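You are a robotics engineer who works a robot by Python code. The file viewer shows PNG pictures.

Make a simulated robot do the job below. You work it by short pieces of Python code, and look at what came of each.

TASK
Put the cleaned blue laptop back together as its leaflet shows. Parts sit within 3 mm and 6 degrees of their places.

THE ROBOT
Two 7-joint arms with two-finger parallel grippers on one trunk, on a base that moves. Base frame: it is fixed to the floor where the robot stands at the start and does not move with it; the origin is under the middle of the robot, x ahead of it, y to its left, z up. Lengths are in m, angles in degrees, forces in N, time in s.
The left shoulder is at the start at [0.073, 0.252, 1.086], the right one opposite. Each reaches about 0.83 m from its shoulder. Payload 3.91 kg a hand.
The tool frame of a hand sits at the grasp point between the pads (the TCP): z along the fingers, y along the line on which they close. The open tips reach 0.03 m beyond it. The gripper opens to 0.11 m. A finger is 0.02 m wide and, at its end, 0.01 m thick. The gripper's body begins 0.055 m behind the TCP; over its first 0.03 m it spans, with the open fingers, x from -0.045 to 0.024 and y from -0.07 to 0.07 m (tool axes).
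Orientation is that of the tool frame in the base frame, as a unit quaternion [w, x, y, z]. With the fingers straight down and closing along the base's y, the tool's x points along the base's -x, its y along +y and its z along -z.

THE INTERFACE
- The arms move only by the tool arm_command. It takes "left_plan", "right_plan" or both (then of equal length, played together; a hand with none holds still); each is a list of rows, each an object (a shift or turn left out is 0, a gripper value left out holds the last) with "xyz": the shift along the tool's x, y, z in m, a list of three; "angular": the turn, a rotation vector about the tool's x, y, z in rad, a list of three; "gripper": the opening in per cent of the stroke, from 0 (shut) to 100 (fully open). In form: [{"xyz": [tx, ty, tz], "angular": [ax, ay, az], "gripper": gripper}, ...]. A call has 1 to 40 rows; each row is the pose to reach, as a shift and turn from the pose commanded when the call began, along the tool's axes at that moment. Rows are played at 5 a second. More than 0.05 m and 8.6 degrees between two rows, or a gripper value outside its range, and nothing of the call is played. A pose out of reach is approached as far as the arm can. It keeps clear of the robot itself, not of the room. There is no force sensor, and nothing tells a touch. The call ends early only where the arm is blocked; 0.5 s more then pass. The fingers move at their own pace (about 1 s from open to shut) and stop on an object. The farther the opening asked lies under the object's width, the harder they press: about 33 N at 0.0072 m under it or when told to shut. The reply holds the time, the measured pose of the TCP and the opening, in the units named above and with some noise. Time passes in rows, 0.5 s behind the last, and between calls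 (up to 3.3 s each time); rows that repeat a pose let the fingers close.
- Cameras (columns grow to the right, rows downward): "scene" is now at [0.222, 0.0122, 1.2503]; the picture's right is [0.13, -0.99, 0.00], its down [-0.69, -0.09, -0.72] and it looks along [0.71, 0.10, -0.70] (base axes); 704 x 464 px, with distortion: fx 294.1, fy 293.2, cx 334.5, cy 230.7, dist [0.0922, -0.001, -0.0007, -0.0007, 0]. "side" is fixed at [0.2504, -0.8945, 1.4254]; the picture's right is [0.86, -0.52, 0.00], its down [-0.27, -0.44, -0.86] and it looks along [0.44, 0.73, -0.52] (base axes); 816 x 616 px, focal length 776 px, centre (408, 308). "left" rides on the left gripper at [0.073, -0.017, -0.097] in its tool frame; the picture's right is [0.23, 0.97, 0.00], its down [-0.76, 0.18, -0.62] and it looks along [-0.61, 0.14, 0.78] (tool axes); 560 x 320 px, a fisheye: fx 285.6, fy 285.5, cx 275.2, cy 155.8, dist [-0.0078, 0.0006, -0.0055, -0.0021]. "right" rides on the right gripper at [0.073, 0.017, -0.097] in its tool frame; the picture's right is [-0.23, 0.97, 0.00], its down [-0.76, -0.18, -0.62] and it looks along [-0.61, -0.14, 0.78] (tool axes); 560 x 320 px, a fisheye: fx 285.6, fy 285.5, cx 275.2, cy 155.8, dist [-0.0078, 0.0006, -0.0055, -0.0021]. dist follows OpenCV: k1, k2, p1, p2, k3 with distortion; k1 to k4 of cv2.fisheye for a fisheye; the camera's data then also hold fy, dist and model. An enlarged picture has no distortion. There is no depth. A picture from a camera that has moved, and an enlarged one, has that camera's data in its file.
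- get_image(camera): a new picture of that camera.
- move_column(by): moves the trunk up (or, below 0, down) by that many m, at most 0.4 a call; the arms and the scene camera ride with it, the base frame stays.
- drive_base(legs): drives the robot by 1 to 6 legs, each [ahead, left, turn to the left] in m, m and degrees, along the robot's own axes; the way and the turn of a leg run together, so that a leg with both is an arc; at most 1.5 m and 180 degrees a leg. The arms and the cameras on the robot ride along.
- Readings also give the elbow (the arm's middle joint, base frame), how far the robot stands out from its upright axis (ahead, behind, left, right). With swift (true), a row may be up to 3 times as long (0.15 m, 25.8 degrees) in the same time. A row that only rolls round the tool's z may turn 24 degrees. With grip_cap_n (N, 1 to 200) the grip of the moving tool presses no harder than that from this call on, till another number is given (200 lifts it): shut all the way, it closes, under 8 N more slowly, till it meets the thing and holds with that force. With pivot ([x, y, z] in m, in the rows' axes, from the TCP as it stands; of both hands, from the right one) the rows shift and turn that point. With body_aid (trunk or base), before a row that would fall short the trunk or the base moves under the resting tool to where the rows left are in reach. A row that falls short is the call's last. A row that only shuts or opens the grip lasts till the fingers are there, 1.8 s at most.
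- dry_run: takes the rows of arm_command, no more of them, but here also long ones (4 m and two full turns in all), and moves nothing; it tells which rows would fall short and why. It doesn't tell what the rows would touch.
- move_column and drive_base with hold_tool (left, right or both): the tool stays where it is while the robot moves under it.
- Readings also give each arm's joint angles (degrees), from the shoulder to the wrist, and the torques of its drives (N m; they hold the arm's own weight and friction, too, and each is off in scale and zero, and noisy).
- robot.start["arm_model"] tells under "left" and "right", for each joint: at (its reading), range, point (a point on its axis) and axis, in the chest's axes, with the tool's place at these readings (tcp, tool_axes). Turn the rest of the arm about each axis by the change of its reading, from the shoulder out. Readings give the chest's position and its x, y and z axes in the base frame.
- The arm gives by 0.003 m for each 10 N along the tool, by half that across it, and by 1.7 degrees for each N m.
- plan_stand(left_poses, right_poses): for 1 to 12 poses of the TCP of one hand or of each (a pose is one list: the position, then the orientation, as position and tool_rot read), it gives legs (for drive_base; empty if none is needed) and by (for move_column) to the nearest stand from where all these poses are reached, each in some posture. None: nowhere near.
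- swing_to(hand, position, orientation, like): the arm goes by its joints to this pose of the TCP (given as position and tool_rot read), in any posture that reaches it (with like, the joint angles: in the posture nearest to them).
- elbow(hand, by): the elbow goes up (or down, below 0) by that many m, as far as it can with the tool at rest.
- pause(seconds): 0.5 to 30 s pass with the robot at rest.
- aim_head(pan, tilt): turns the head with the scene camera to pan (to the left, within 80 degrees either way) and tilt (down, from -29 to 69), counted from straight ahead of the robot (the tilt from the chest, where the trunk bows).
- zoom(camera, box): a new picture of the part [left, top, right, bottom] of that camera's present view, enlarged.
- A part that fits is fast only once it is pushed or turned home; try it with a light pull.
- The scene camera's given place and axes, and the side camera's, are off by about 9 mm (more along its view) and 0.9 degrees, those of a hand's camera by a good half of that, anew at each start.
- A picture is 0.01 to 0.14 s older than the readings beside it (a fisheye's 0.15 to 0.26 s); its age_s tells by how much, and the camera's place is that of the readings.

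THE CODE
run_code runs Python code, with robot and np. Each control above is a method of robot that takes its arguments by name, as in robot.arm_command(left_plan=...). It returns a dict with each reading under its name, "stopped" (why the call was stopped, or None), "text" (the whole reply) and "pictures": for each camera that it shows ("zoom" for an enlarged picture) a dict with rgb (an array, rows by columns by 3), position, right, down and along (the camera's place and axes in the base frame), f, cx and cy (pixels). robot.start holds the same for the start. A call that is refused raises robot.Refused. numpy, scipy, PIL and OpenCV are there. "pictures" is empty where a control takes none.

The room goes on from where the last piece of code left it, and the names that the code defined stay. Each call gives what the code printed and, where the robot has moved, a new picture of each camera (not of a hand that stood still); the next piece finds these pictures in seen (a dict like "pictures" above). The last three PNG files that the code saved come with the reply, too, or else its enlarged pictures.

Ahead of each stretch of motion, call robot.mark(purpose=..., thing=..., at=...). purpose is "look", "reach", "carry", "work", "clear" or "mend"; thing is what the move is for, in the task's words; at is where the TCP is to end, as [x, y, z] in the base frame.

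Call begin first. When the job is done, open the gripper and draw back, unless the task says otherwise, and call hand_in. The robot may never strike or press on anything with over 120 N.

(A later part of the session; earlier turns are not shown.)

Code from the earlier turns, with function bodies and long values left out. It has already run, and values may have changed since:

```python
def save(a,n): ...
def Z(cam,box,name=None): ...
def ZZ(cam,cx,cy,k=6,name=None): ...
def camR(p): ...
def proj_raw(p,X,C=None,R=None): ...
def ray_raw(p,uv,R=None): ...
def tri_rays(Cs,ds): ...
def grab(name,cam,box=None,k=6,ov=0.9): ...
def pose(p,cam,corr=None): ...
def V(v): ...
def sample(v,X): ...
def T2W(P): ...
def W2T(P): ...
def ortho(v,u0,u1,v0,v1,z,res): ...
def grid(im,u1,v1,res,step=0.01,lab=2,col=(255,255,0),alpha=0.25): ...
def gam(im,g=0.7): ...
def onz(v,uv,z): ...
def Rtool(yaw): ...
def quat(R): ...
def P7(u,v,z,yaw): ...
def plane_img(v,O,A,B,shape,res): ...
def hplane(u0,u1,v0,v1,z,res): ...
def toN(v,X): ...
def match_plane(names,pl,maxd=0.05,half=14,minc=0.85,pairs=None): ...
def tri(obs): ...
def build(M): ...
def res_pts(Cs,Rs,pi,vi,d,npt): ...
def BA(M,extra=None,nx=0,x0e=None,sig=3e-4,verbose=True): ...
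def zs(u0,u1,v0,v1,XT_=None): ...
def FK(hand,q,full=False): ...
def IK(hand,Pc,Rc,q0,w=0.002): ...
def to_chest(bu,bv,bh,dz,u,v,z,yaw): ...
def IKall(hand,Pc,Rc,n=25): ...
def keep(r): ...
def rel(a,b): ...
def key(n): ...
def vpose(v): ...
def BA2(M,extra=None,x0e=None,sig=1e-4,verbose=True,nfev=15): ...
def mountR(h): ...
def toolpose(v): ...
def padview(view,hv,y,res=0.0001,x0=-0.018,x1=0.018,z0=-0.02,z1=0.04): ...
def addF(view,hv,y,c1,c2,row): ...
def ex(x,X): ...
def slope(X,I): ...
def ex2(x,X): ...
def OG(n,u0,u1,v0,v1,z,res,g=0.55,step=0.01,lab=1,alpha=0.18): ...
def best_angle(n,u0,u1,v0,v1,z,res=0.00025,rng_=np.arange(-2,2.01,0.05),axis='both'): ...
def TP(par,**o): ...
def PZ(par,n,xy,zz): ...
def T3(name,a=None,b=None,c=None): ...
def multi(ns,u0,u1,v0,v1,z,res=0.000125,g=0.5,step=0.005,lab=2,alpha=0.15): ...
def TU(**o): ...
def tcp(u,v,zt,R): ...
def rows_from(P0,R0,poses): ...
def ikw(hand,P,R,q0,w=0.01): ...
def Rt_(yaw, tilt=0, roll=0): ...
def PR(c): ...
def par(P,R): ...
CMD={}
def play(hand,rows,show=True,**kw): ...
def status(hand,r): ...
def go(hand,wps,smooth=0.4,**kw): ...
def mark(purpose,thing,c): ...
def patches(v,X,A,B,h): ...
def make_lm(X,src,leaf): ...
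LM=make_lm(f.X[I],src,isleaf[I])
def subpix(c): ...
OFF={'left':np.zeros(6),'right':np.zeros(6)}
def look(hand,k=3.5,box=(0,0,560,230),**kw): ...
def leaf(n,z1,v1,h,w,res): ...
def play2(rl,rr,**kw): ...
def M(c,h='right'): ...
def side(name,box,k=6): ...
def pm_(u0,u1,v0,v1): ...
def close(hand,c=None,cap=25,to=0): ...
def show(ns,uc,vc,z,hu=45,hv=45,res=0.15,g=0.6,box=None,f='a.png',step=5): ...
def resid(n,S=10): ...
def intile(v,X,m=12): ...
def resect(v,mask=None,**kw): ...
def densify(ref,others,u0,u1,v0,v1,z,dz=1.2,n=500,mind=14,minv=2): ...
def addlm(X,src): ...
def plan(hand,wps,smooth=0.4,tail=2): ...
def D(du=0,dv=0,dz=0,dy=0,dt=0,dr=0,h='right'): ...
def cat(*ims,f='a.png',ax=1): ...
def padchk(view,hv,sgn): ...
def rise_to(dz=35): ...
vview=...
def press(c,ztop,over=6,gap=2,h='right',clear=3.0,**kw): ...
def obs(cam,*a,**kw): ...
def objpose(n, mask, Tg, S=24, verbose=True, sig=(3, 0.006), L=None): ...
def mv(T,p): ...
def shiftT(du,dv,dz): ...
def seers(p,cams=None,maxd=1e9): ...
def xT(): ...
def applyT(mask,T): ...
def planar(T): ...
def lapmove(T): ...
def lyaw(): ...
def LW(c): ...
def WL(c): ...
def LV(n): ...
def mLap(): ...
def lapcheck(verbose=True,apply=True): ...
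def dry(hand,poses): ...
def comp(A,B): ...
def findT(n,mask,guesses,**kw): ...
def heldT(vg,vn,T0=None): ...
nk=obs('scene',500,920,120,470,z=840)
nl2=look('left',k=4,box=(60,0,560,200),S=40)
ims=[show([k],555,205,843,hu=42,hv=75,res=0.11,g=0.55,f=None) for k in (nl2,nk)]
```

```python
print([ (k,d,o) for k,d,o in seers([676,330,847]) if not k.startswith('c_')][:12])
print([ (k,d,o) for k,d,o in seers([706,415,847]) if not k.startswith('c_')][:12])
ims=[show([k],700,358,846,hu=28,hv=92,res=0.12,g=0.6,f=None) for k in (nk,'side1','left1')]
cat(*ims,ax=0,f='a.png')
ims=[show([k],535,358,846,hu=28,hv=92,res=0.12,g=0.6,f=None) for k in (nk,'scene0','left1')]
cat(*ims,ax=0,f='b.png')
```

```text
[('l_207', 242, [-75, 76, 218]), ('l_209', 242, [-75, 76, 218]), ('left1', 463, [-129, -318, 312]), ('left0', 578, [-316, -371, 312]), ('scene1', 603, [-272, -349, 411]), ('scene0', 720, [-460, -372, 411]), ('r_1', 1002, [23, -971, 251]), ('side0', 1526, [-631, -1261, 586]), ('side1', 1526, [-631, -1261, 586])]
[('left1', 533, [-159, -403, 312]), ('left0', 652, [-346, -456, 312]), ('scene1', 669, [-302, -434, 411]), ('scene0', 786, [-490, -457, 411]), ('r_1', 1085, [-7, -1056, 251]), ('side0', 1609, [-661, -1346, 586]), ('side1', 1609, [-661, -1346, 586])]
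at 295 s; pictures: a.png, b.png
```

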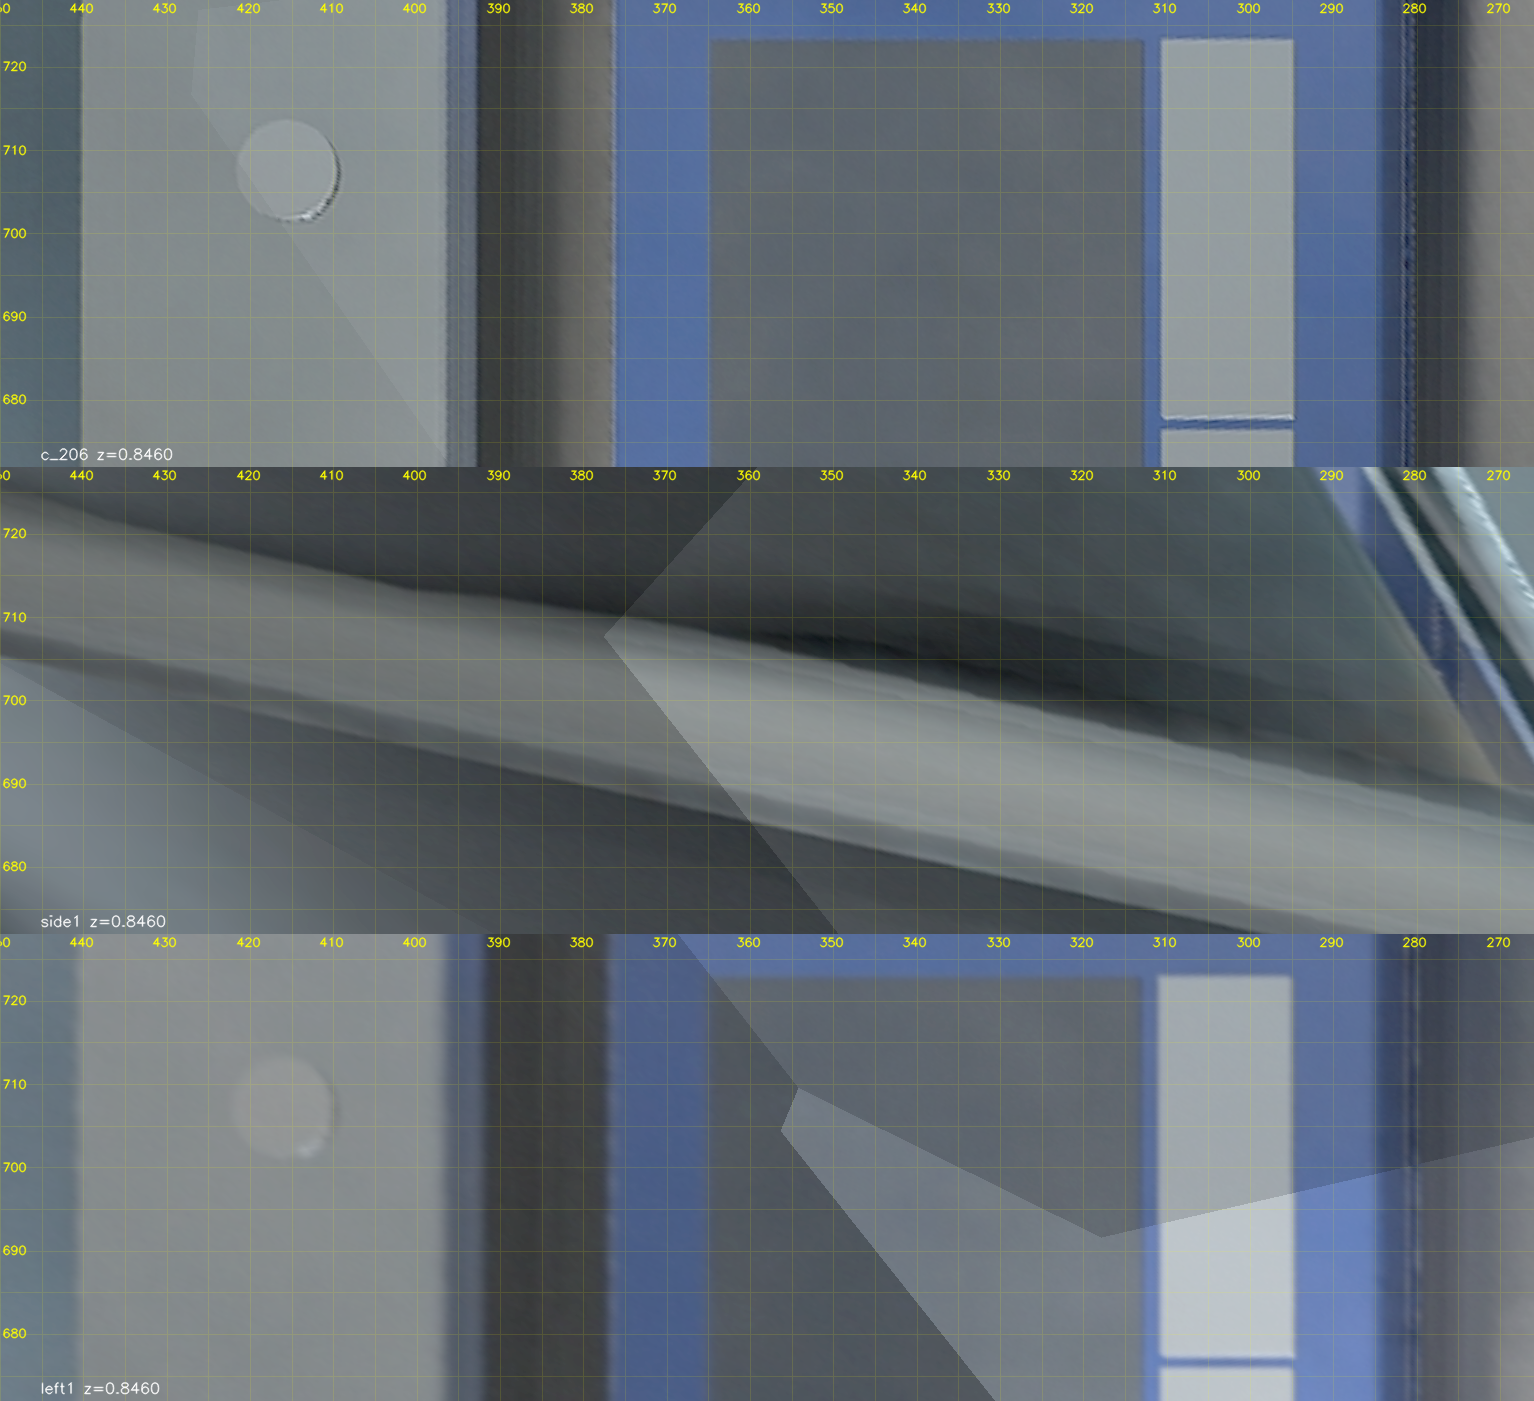

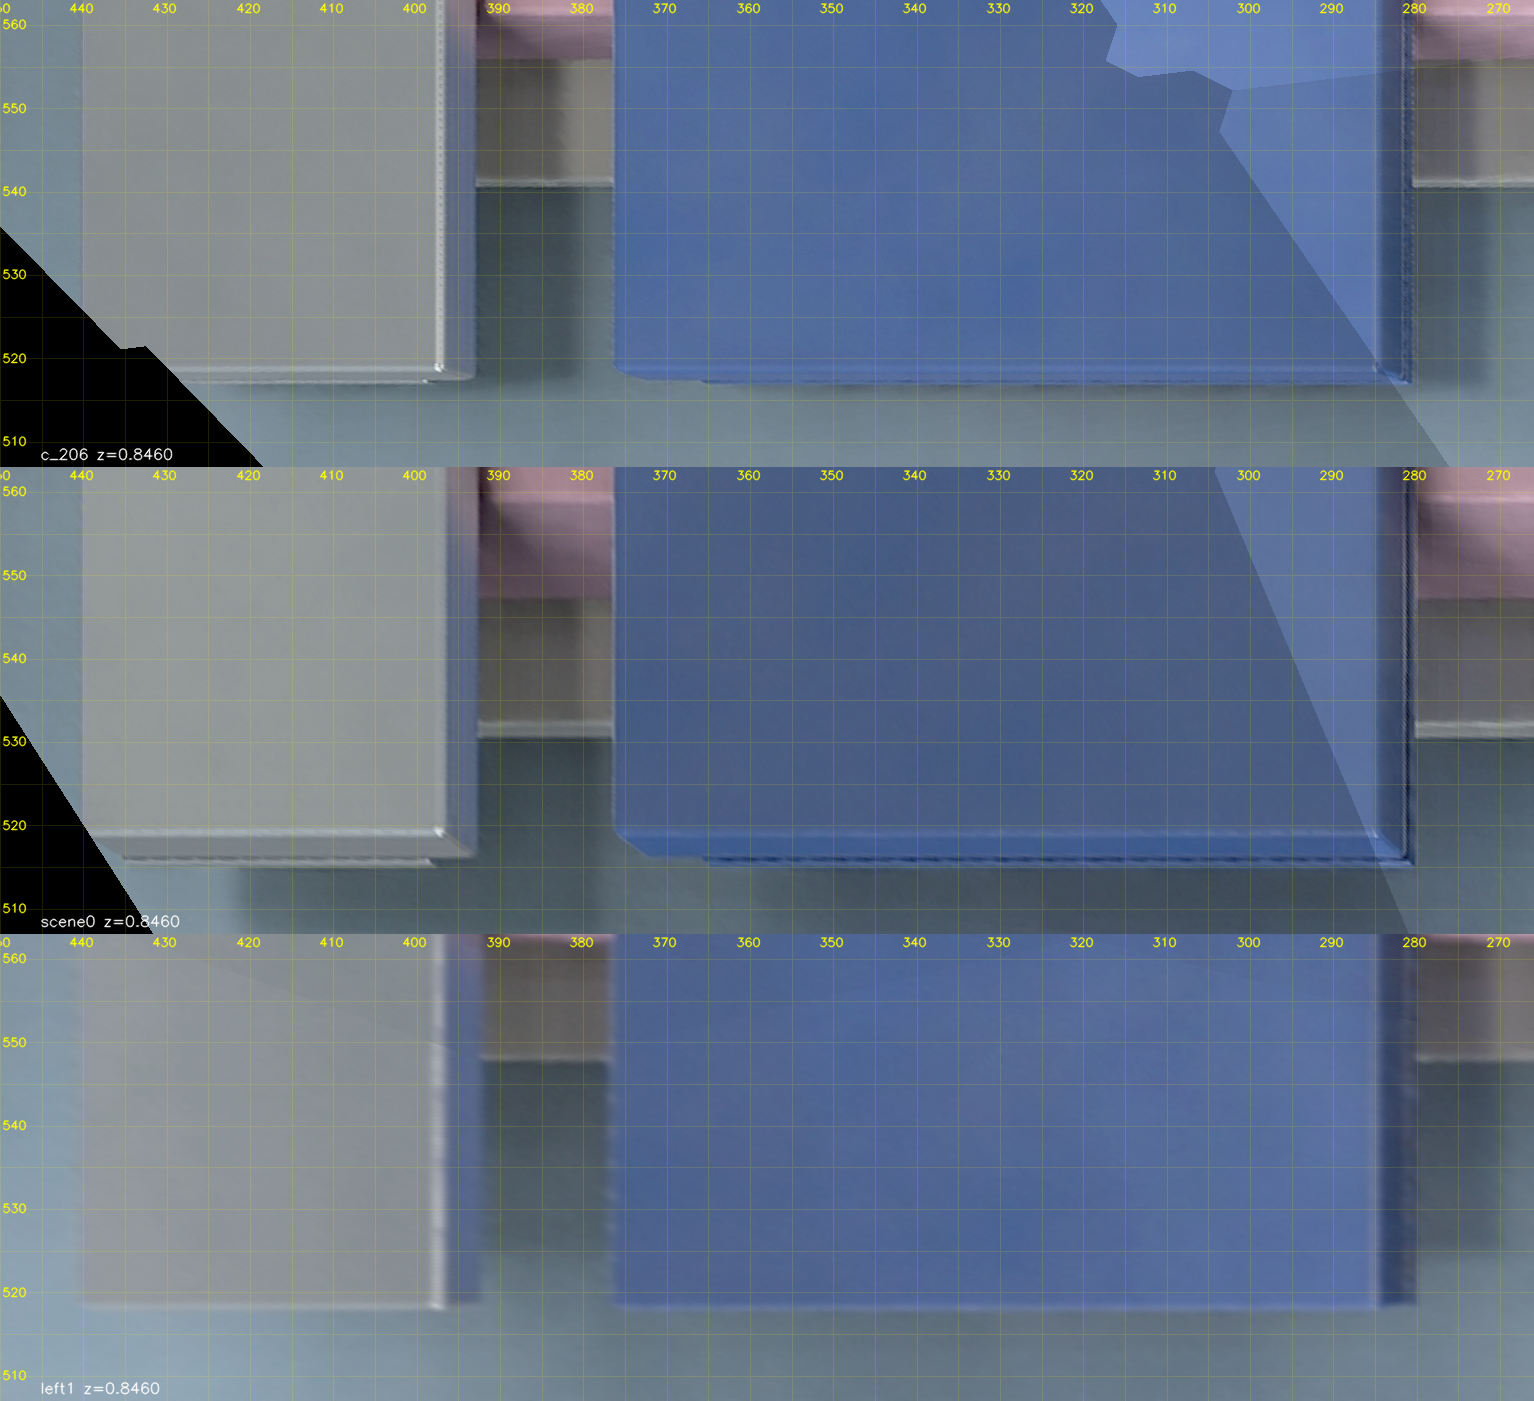

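```python
S_=[(k,d,o) for k,d,o in seers([748,145,838]) if not k.startswith('c_') and not k.endswith('L')];print(S_[:24])
ks=[k for k,d,o in S_ if k[0]=='r'][:8]
ims=[vview(k,748,145.3,824,850,'u',hw=16,res=0.08,g=0.5) for k in ks+[nk]]
cat(cat(*ims[:3],f=None),cat(*ims[3:6],f=None),cat(*ims[6:],f=None),ax=0)
```

```text
[('r_8', 191, [-59, -140, 117]), ('r_25', 194, [-59, -141, 121]), ('r_4', 198, [-59, -139, 129]), ('r_35', 201, [-110, -118, 121]), ('r_31', 210, [-110, -116, 137]), ('r_54', 217, [-110, -141, 123]), ('r_55', 217, [-110, -141, 124]), ('r_51', 218, [-110, -141, 126]), ('r_48', 220, [-110, -141, 128]), ('r_45', 223, [-109, -141, 136]), ('r_97', 226, [-176, -61, 129]), ('r_39', 248, [-144, -160, 125]), ('r_62', 253, [-172, -142, 122]), ('r_63', 253, [-172, -141, 122]), ('r_138', 259, [-198, -116, 121]), ('r_60', 260, [-172, -141, 135]), ('r_135', 269, [-198, -117, 142]), ('r_105', 280, [-202, -143, 133]), ('r_108', 281, [-203, -142, 134]), ('r_87', 287, [-207, -154, 127]), ('r_203', 347, [-279, -169, 122]), ('r_204', 347, [-279, -168, 122]), ('r_208', 347, [-278, -168, 122]), ('r_202', 351, [-279, -170, 130])]
at 295 s; pictures: a.png
```

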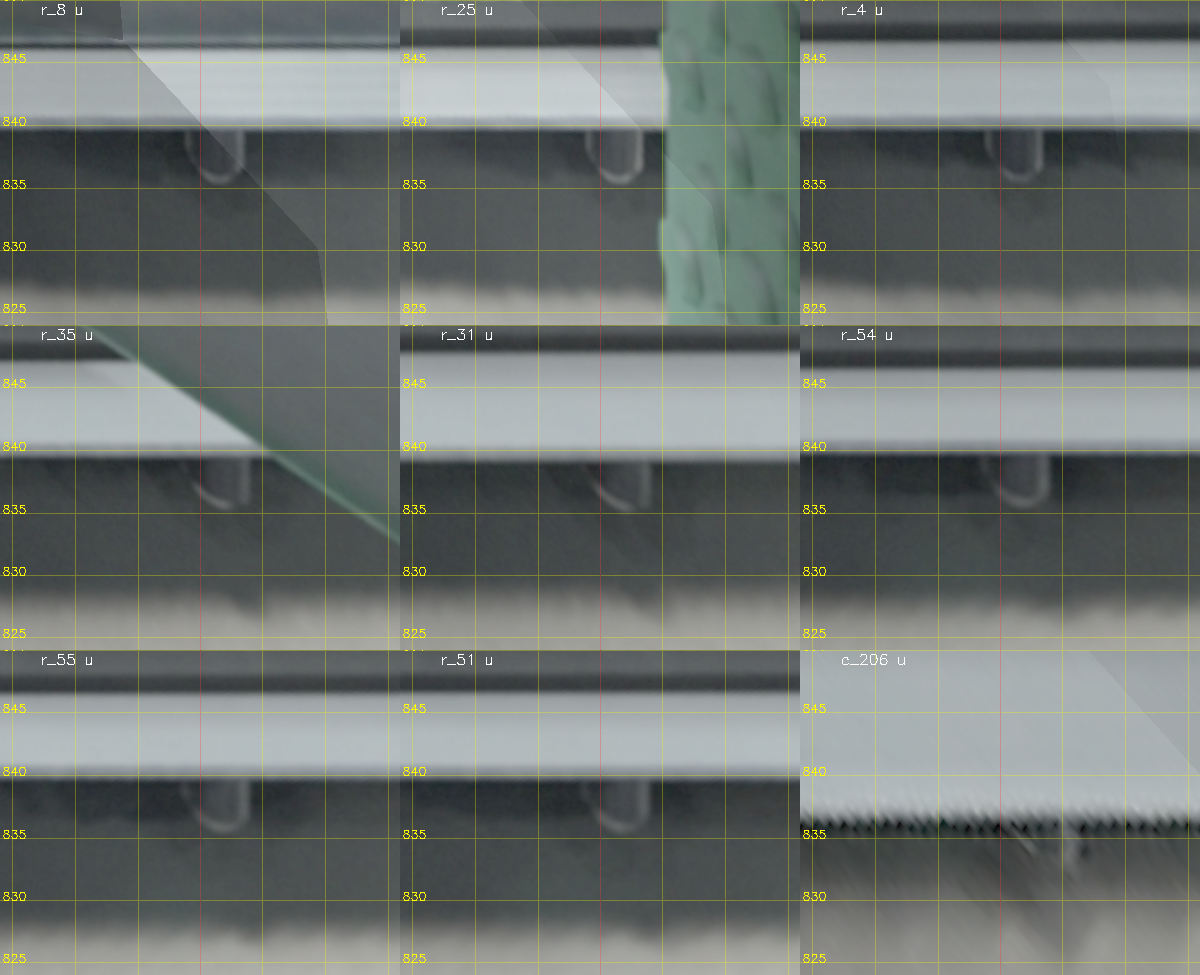

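```python
def lapviews(p,k=5,maxd=260):
    out=[]
    for n,d,o in seers(p):
        if n.endswith('L') or n[0] not in 'r': continue
        try: i=int(n.split('_')[1])
        except: continue
        if 160<=i: continue
        if d<maxd and all(np.linalg.norm(np.array(o)-np.array(q[2]))>25 for q in out): out.append((n,d,o))
    return out[:k]
PS={'P1':(757.9,31.0),'P2':(757.7,-197.9),'P3':(661.8,102.5),'P4':(615.6,-114.9),'P5':(571.9,-12.0),'P6':(539.0,-191.8)}
rows=[]
for nm,(u,v) in PS.items():
    L=lapviews([u,v,844.3],4);print(nm,L)
    ks=[l[0] for l in L]+['c_144']
    rows.append(cat(*[show([k],u,v,844.3,hu=7.5,hv=7.5,res=0.055,g=0.4,f=None,box=[(u,v,4.6,4.6),(u,v,9,9)]) for k in ks],f=None))
cat(*rows[:3],ax=0,f='a.png');cat(*rows[3:],ax=0,f='b.png')
```

```text
P1 [('r_8', 132, [-69, -26, 110]), ('r_35', 165, [-119, -4, 115]), ('r_45', 177, [-119, -27, 130]), ('r_16', 192, [-100, -118, 114])]
P2 [('r_150', 140, [-90, -27, 105]), ('r_72', 151, [-88, 50, 113]), ('r_121', 166, [-120, -25, 113]), ('r_77', 185, [-130, 51, 121])]
P3 [('r_35', 139, [-23, -75, 115]), ('r_104', 145, [-90, -19, 113]), ('r_8', 149, [27, -98, 110]), ('r_48', 158, [-24, -99, 122])]
P4 [('r_23', 123, [41, 28, 113]), ('r_77', 125, [12, -32, 121]), ('r_72', 130, [54, -33, 113]), ('r_39', 155, [-12, 100, 118])]
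P5 [('r_62', 116, [4, 15, 116]), ('r_90', 116, [-30, 2, 112]), ('r_138', 123, [-22, 41, 115]), ('r_45', 147, [67, 16, 130])]
P6 [('r_158', 115, [6, -31, 111]), ('r_121', 153, [99, -31, 113]), ('r_87', 219, [2, 183, 121]), ('r_126', 223, [128, -147, 109])]
at 295 s; pictures: a.png, b.png
```

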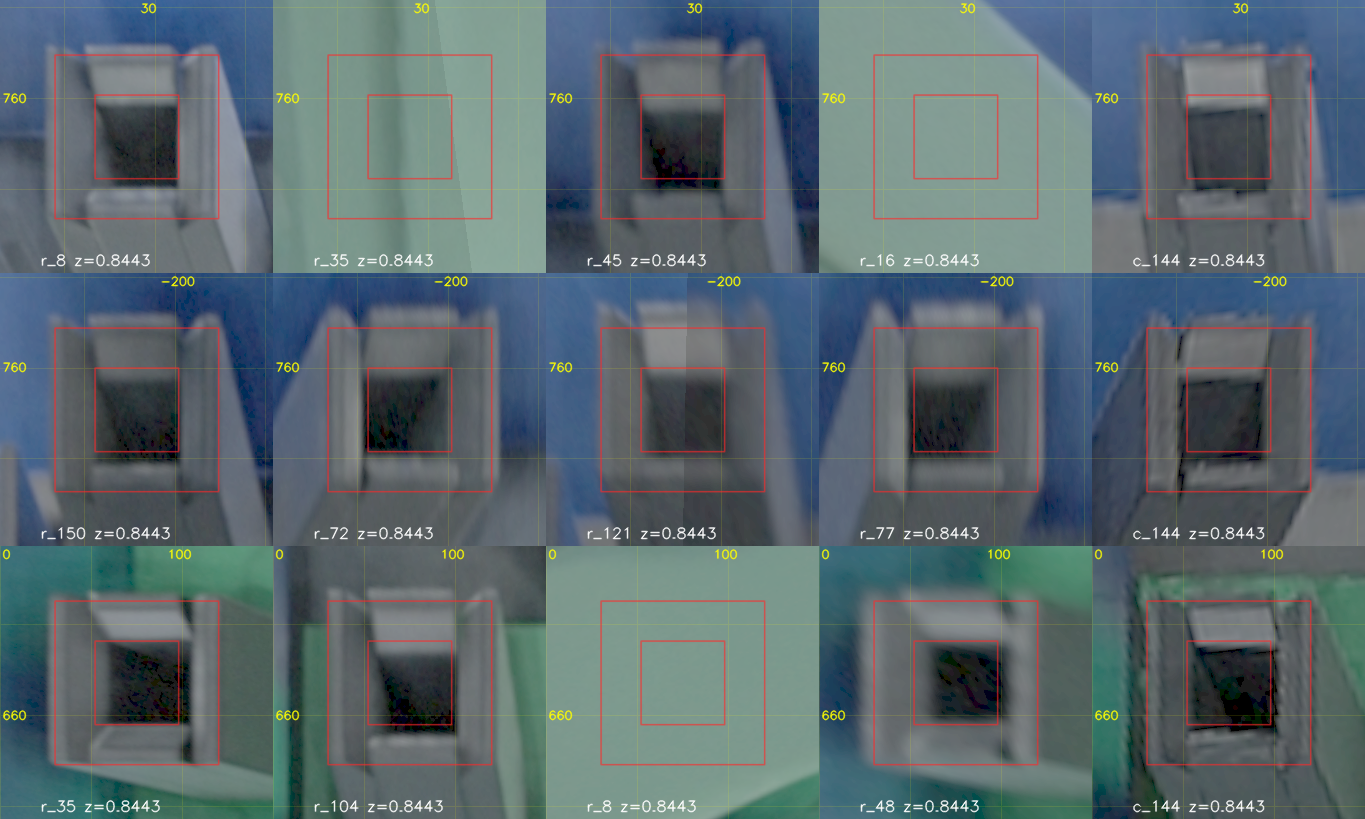

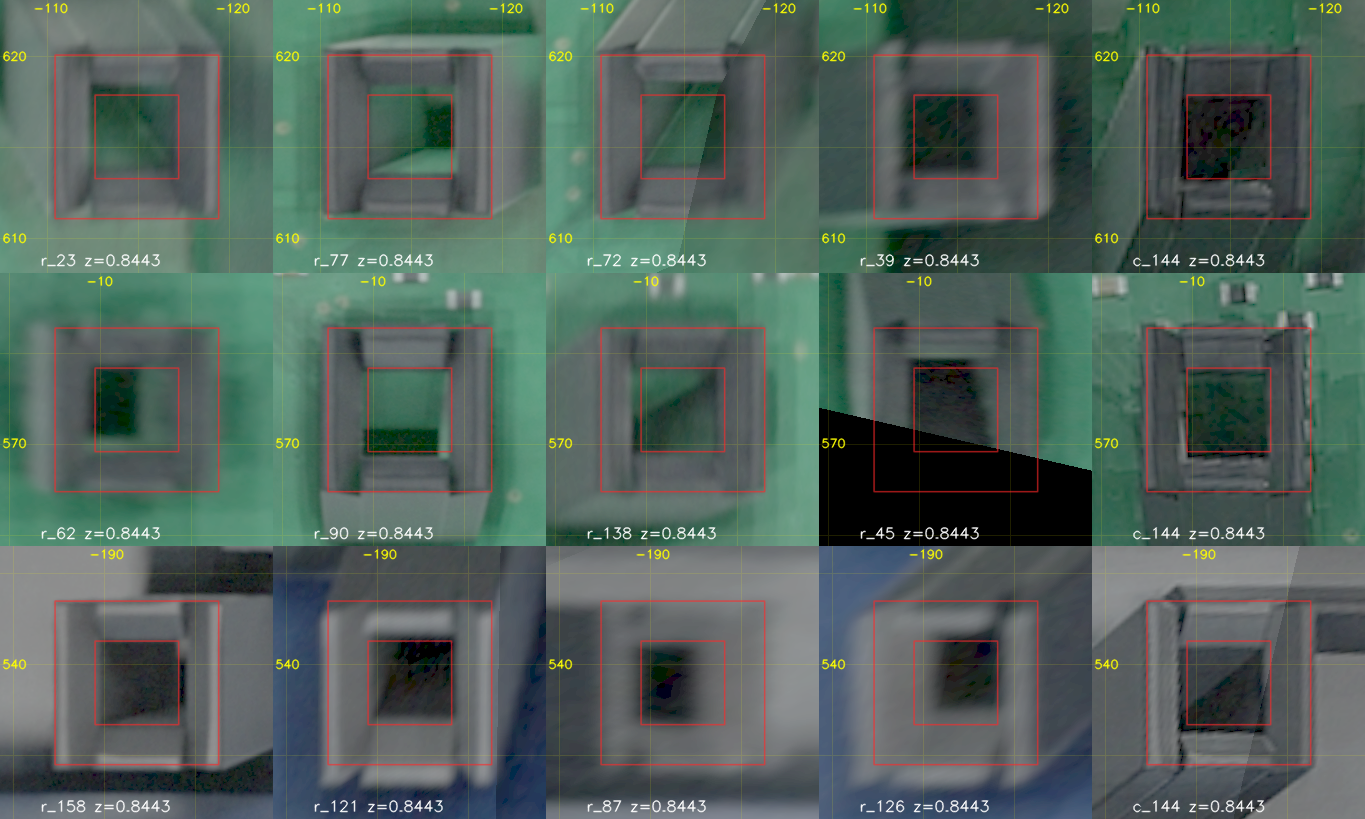

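```python
S_=[(k,d,o) for k,d,o in seers([628,-668,836]) if not k.startswith('c_') and not k.endswith('L')];print(S_[:12])
ims=[show([k],628,-666,836,hu=46,hv=32,res=0.13,g=0.45,f=None) for k in ('r_145','r_133','r_3')]
cat(*ims,f='a.png')
save(gam(ZZ('side',632,510,9)['rgb'],0.5),'b.png')
save(gam(ZZ('side',660,345,5)['rgb'],0.7),'c.png')
```

```text
[('r_145', 122, [-6, 34, 118]), ('r_143', 136, [-6, 35, 132]), ('r_133', 157, [-20, 63, 143]), ('r_131', 161, [-21, 64, 147]), ('r_3', 181, [131, -3, 126]), ('r_43', 186, [-128, 28, 133]), ('r_2', 199, [133, -44, 143]), ('r_95', 200, [-124, 101, 120]), ('r_92', 201, [-125, 100, 123]), ('r_56', 213, [-164, 29, 134]), ('r_84', 216, [-159, 71, 129]), ('r_10', 260, [-154, 163, 134])]
at 295 s; pictures: a.png, b.png, c.png
```

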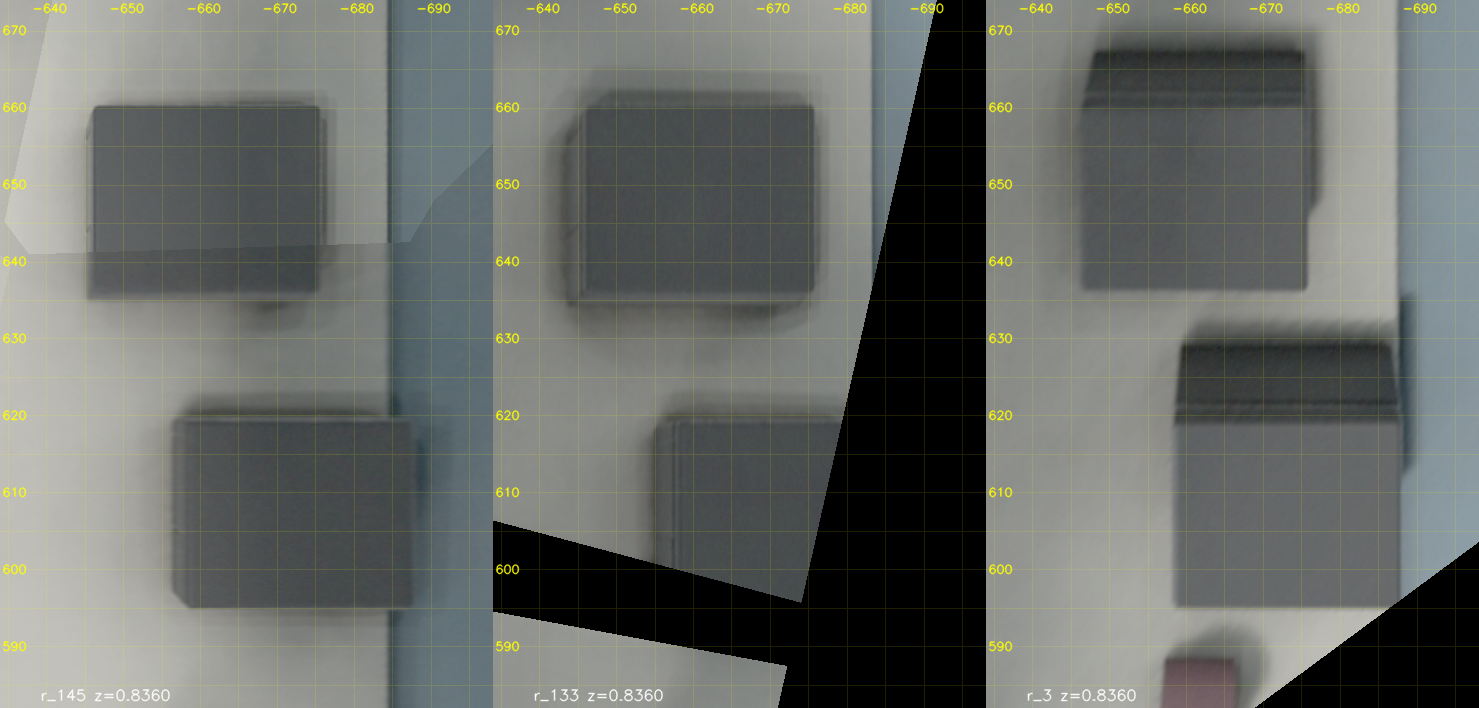

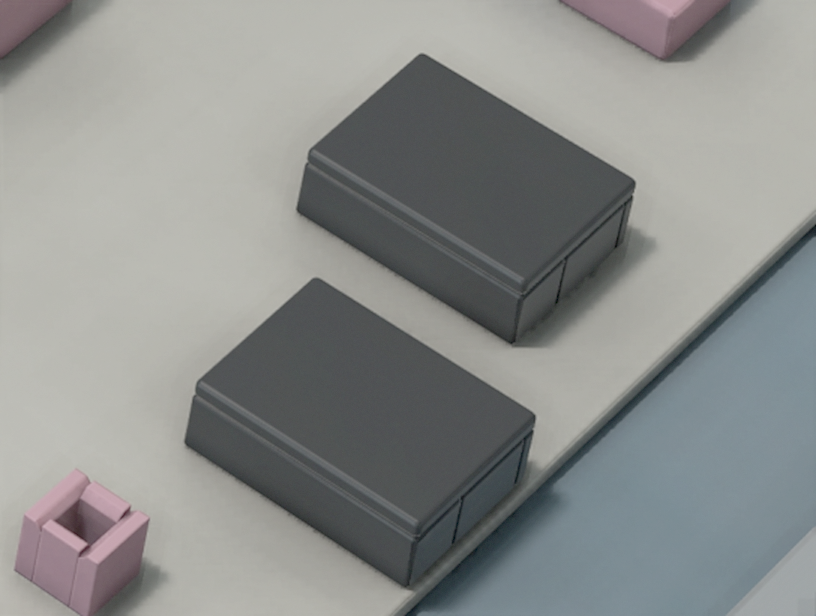

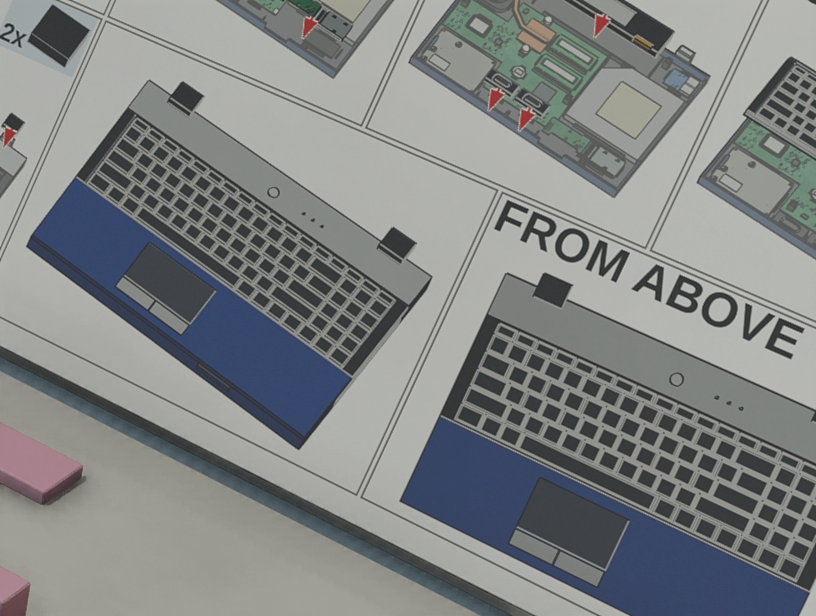

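```python
from scipy.interpolate import CubicSpline
def corners(c,L0,L1,W0,W1,yaw0=0):
    # part outline (lying along u at the pick, offsets from the tip) for hand pose c
    a=np.radians(c[3]-yaw0);R=np.array([[np.cos(a),-np.sin(a)],[np.sin(a),np.cos(a)]])
    s=np.linspace(0,1,40);P=np.r_[np.c_[L0+(L1-L0)*s,np.full(40,W0)],np.c_[L0+(L1-L0)*s,np.full(40,W1)],np.c_[np.full(40,L1),W0+(W1-W0)*s],np.c_[np.full(40,L0),W0+(W1-W0)*s]]
    return P@R.T+c[:2]
def pathcheck(rows,*geo):
    for x in rows:
        P=corners(x,*geo);Q=np.array([WL([p[0],p[1],850])[:2] for p in P]);m=Q[:,1]<135
        print(x[:6].round(0),'max u near screen',Q[m,0].max().round(0) if m.any() else None,'min u',P[:,0].min().round(0),'min v',P[:,1].min().round(0))
kbL=np.array([673.8,-72.0,845.7,-90,0,0]);kb=LW(kbL);print(kb)
c0=CMD['left'].copy();CMD['left']=np.array([705.7,203.3,843,0,0,0.])
kw=[([705.7,203.3,872,0,0,0],None,60),([660,215,888,-8,0,0],None,130),([600,200,890,-28,0,0],None,130),([592,120,890,-58,0,0],None,130),([635,0,886,-82,0,0],None,150),(kb+[-3,10,28,0,0,0],None,130),(kb+[0,0,11,0,0,0],None,45)]
rows=plan('left',kw,smooth=0.6);CMD['left']=c0
pathcheck(rows,-187.6,187.6,-60,60)
dry('left',[[680,215,930,-20,8,0],[705.7,203.3,860,0,0,0],[705.7,203.3,843,0,0,0]]+[k[0] for k in kw]+[kb])
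dry('right',[D(dz=40),[560,-200,900,30,10,0],[640,-400,900,90,30,0]])
```

```text
[673.34   -82.5877 845.7    -88.2466   0.       0.    ]
[706. 203. 845.   0.   0.   0.] max u near screen None min u 518.0 min v 143.0
[706. 203. 851.   0.   0.   0.] max u near screen None min u 518.0 min v 143.0
[705. 204. 860.  -0.   0.   0.] max u near screen None min u 517.0 min v 143.0
[697. 206. 870.  -2.   0.   0.] max u near screen None min u 508.0 min v 141.0
[682. 209. 879.  -4.   0.   0.] max u near screen None min u 491.0 min v 135.0
[661. 210. 885.  -9.   0.   0.] max u near screen 844.0 min u 466.0 min v 121.0
[638. 209. 888. -16.   0.   0.] max u near screen 816.0 min u 441.0 min v 100.0
[618. 201. 889. -23.   0.   0.] max u near screen 796.0 min u 422.0 min v 72.0
[604. 189. 890. -31.   0.   0.] max u near screen 793.0 min u 413.0 min v 41.0
[597. 171. 890. -39.   0.   0.] max u near screen 787.0 min u 413.0 min v 7.0
[595. 151. 890. -46.   0.   0.] max u near screen 773.0 min u 422.0 min v -26.0
[595. 129. 890. -54.   0.   0.] max u near screen 758.0 min u 436.0 min v -58.0
[599. 105. 889. -60.   0.   0.] max u near screen 746.0 min u 454.0 min v -87.0
[607.  79. 889. -66.   0.   0.] max u near screen 738.0 min u 476.0 min v -117.0
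[616.  52. 888. -72.   0.   0.] max u near screen 732.0 min u 500.0 min v -145.0
[626.  25. 887. -77.   0.   0.] max u near screen 726.0 min u 525.0 min v -171.0
[636.  -0. 885. -81.   0.   0.] max u near screen 723.0 min u 548.0 min v -195.0
[647. -24. 882. -84.   0.   0.] max u near screen 723.0 min u 568.0 min v -217.0
[657. -46. 878. -86.   0.   0.] max u near screen 726.0 min u 584.0 min v -238.0
[665. -63. 873. -87.   0.   0.] max u near screen 730.0 min u 597.0 min v -253.0
[671. -75. 867. -88.   0.   0.] max u near screen 732.0 min u 604.0 min v -264.0
[672. -80. 862. -88.   0.   0.] max u near screen 733.0 min u 607.0 min v -269.0
[673. -82. 858. -88.   0.   0.] max u near screen 734.0 min u 607.0 min v -271.0
[673. -82. 857. -88.   0.   0.] max u near screen 734.0 min u 608.0 min v -272.0
[673. -83. 857. -88.   0.   0.] max u near screen 734.0 min u 608.0 min v -272.0
[673. -83. 857. -88.   0.   0.] max u near screen 734.0 min u 608.0 min v -272.0
every row is in reach
every row is in reach
at 295 s; pictures: scene, side
```

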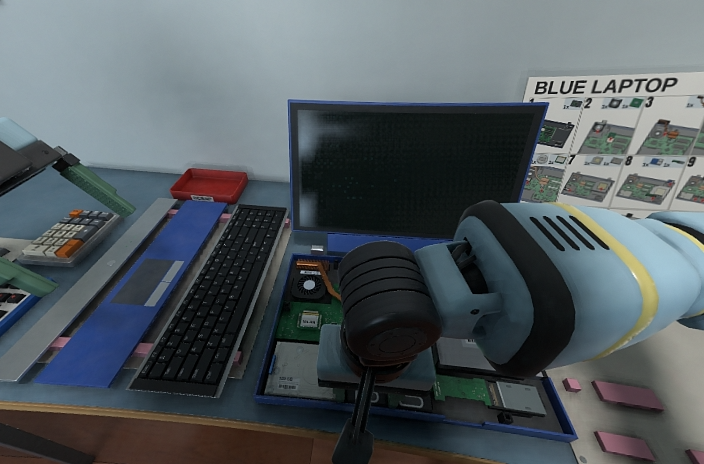

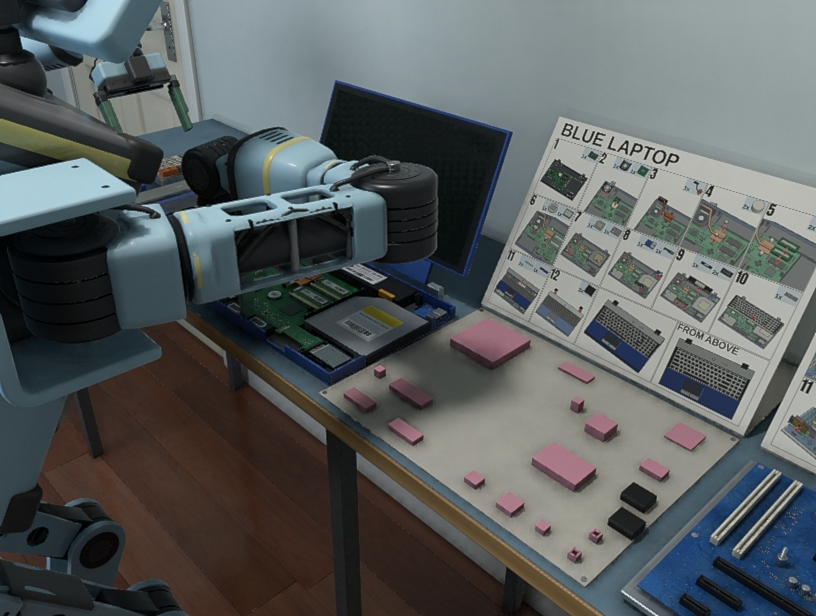

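```python
OFF['left']=np.array([0.1,0.0,-0.2,0.15,0.05,0.05])
kg=[705.7,203.3,843.0,0,0,0];mark('reach','keyboard',kg)
rr=plan('right',[(D(dz=25),None,70),(D(8,-30,50,8),None,130),([660,-345,888,90,0,0],None,170)])
rl=plan('left',[(M([690,215,915,-12,4,0],'left'),None,150),(M([705.7,203.3,880,0,0,0],'left'),None,90),(M([705.7,203.3,858,0,0,0],'left'),None,50)])
r=play2(rl,rr)
n=look('left',k=4,box=(0,0,560,230),S=30);nw=lapcheck()
ims=[show([k],690,203,847.3,hu=45,hv=75,res=0.11,g=0.55,f=None,box=(705.7,203.35,375,106.3)) for k in (n,)]
cat(*ims,ax=0)
```

```text
t 299.3 left cmd [705.6 203.3 858.2  -0.2  -0.   -0. ] read-cmd [ 0.  -0.7 -1.6  0.1 -0.1  0. ] gap 109.8 q [110.  46. -79. 103.  84. -95.  57.] tq [19.7  1.9  9.6  1.9  0.  -0.3 -0.2]
t 299.3 right cmd [ 660. -345.  888.   90.    0.    0.] read-cmd [ 0.4 -0.1  0.2  0.2 -0.1 -0.2] gap 54.0 q [123.  62. -91. 111.  92. -91. -42.] tq [17.2  1.   8.7 -0.2  0.2  0.1 -0.3]
resect left n 46 inl 38 med mm 0.12 shift [-1.   0.1  1.9] rot [-0.04  0.02 -0.05]
l_210 vis [705.11 203.38 858.86  -0.05  -0.15  -0.04] vis-cmd [-0.49  0.08  0.66  0.1  -0.1   0.01]
laptop moved [[0.0, -0.1], [0.1, 0.0]]
at 299 s; pictures: scene, right, left, side, a.png
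```

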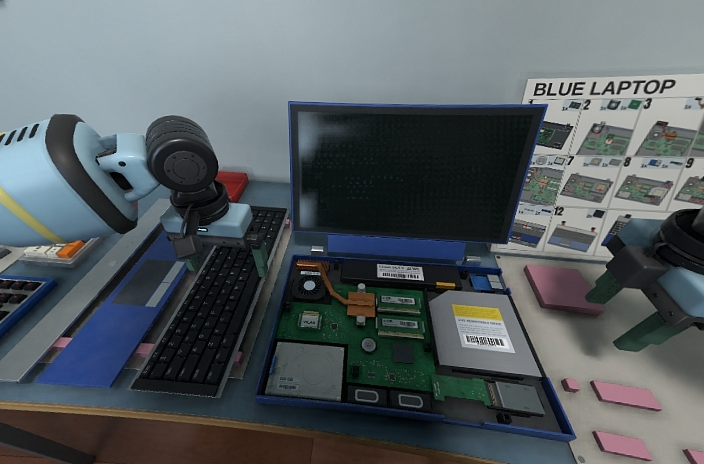

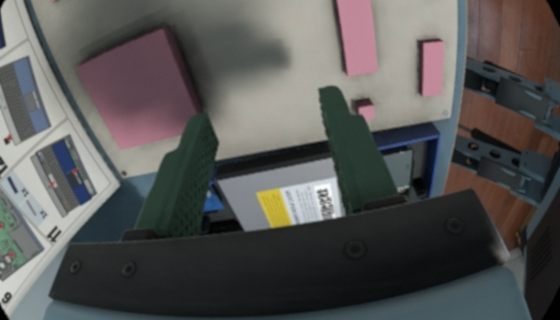

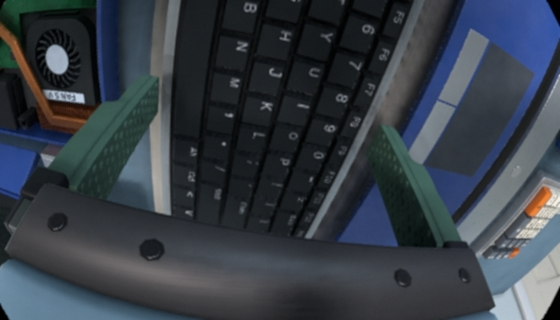

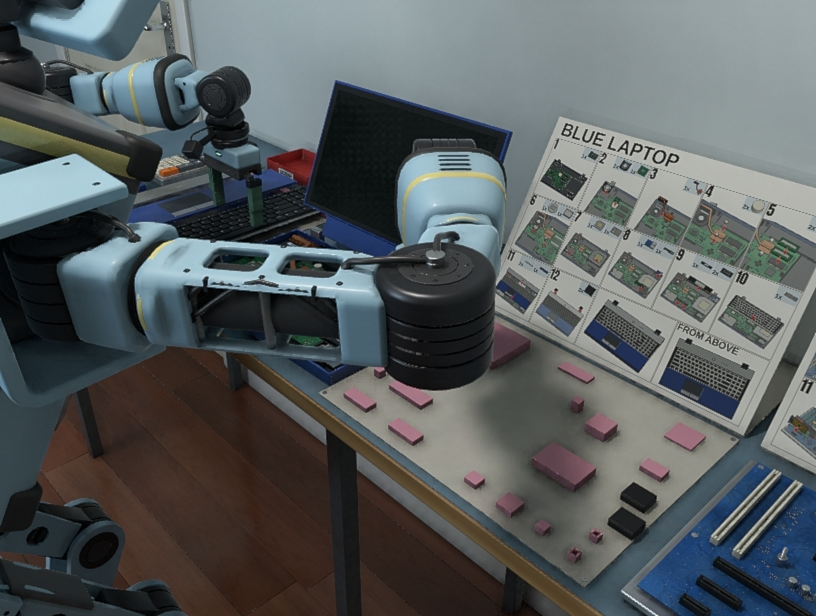

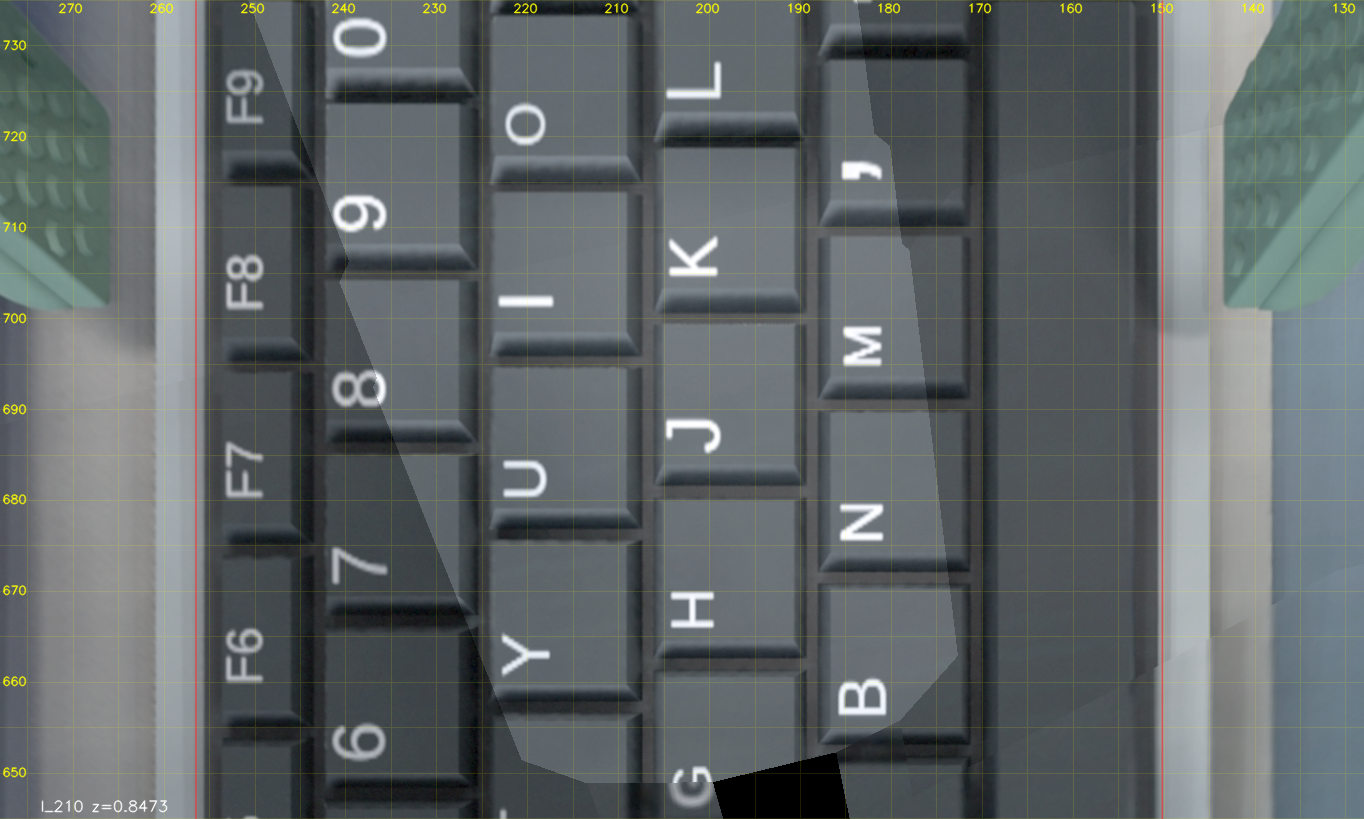

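```python
mKB=pm_(515,897,146,260)&LM['on'];print(mKB.sum(),np.percentile(xT()[mKB,2],[5,50,95]))
go('left',[(M([705.7,203.55,843.0,0,0,0],'left'),None,25)],tail=2)
n=look('left',k=4,box=(0,0,560,230),S=30)
show([n],700,203,843,hu=25,hv=75,res=0.11,g=0.55,box=(705.7,203.35,375,106.3))
save(gam(ZZ('scene',262,275,10)['rgb'],0.6),'b.png')
```

```text
170 [846.6417 847.4941 847.6368]
t 301.0 left cmd [706.2 203.5 842.3  -0.1   0.1  -0. ] read-cmd [ 0.6 -0.4 -1.6  0.1 -0.2 -0. ] gap 109.8 q [109.  46. -80. 103.  82. -94.  57.] tq [19.2  1.8  9.6  2.4 -0.  -0.2 -0.2]
resect left n 40 inl 33 med mm 0.13 shift [ 0.9 -0.3  1.9] rot [-0.02 -0.01  0.02]
l_212 vis [705.23 203.58 843.04  -0.07  -0.12  -0.04] vis-cmd [-0.97  0.11  0.7   0.03 -0.22 -0.03]
at 301 s; pictures: scene, left, side, a.png, b.png
```

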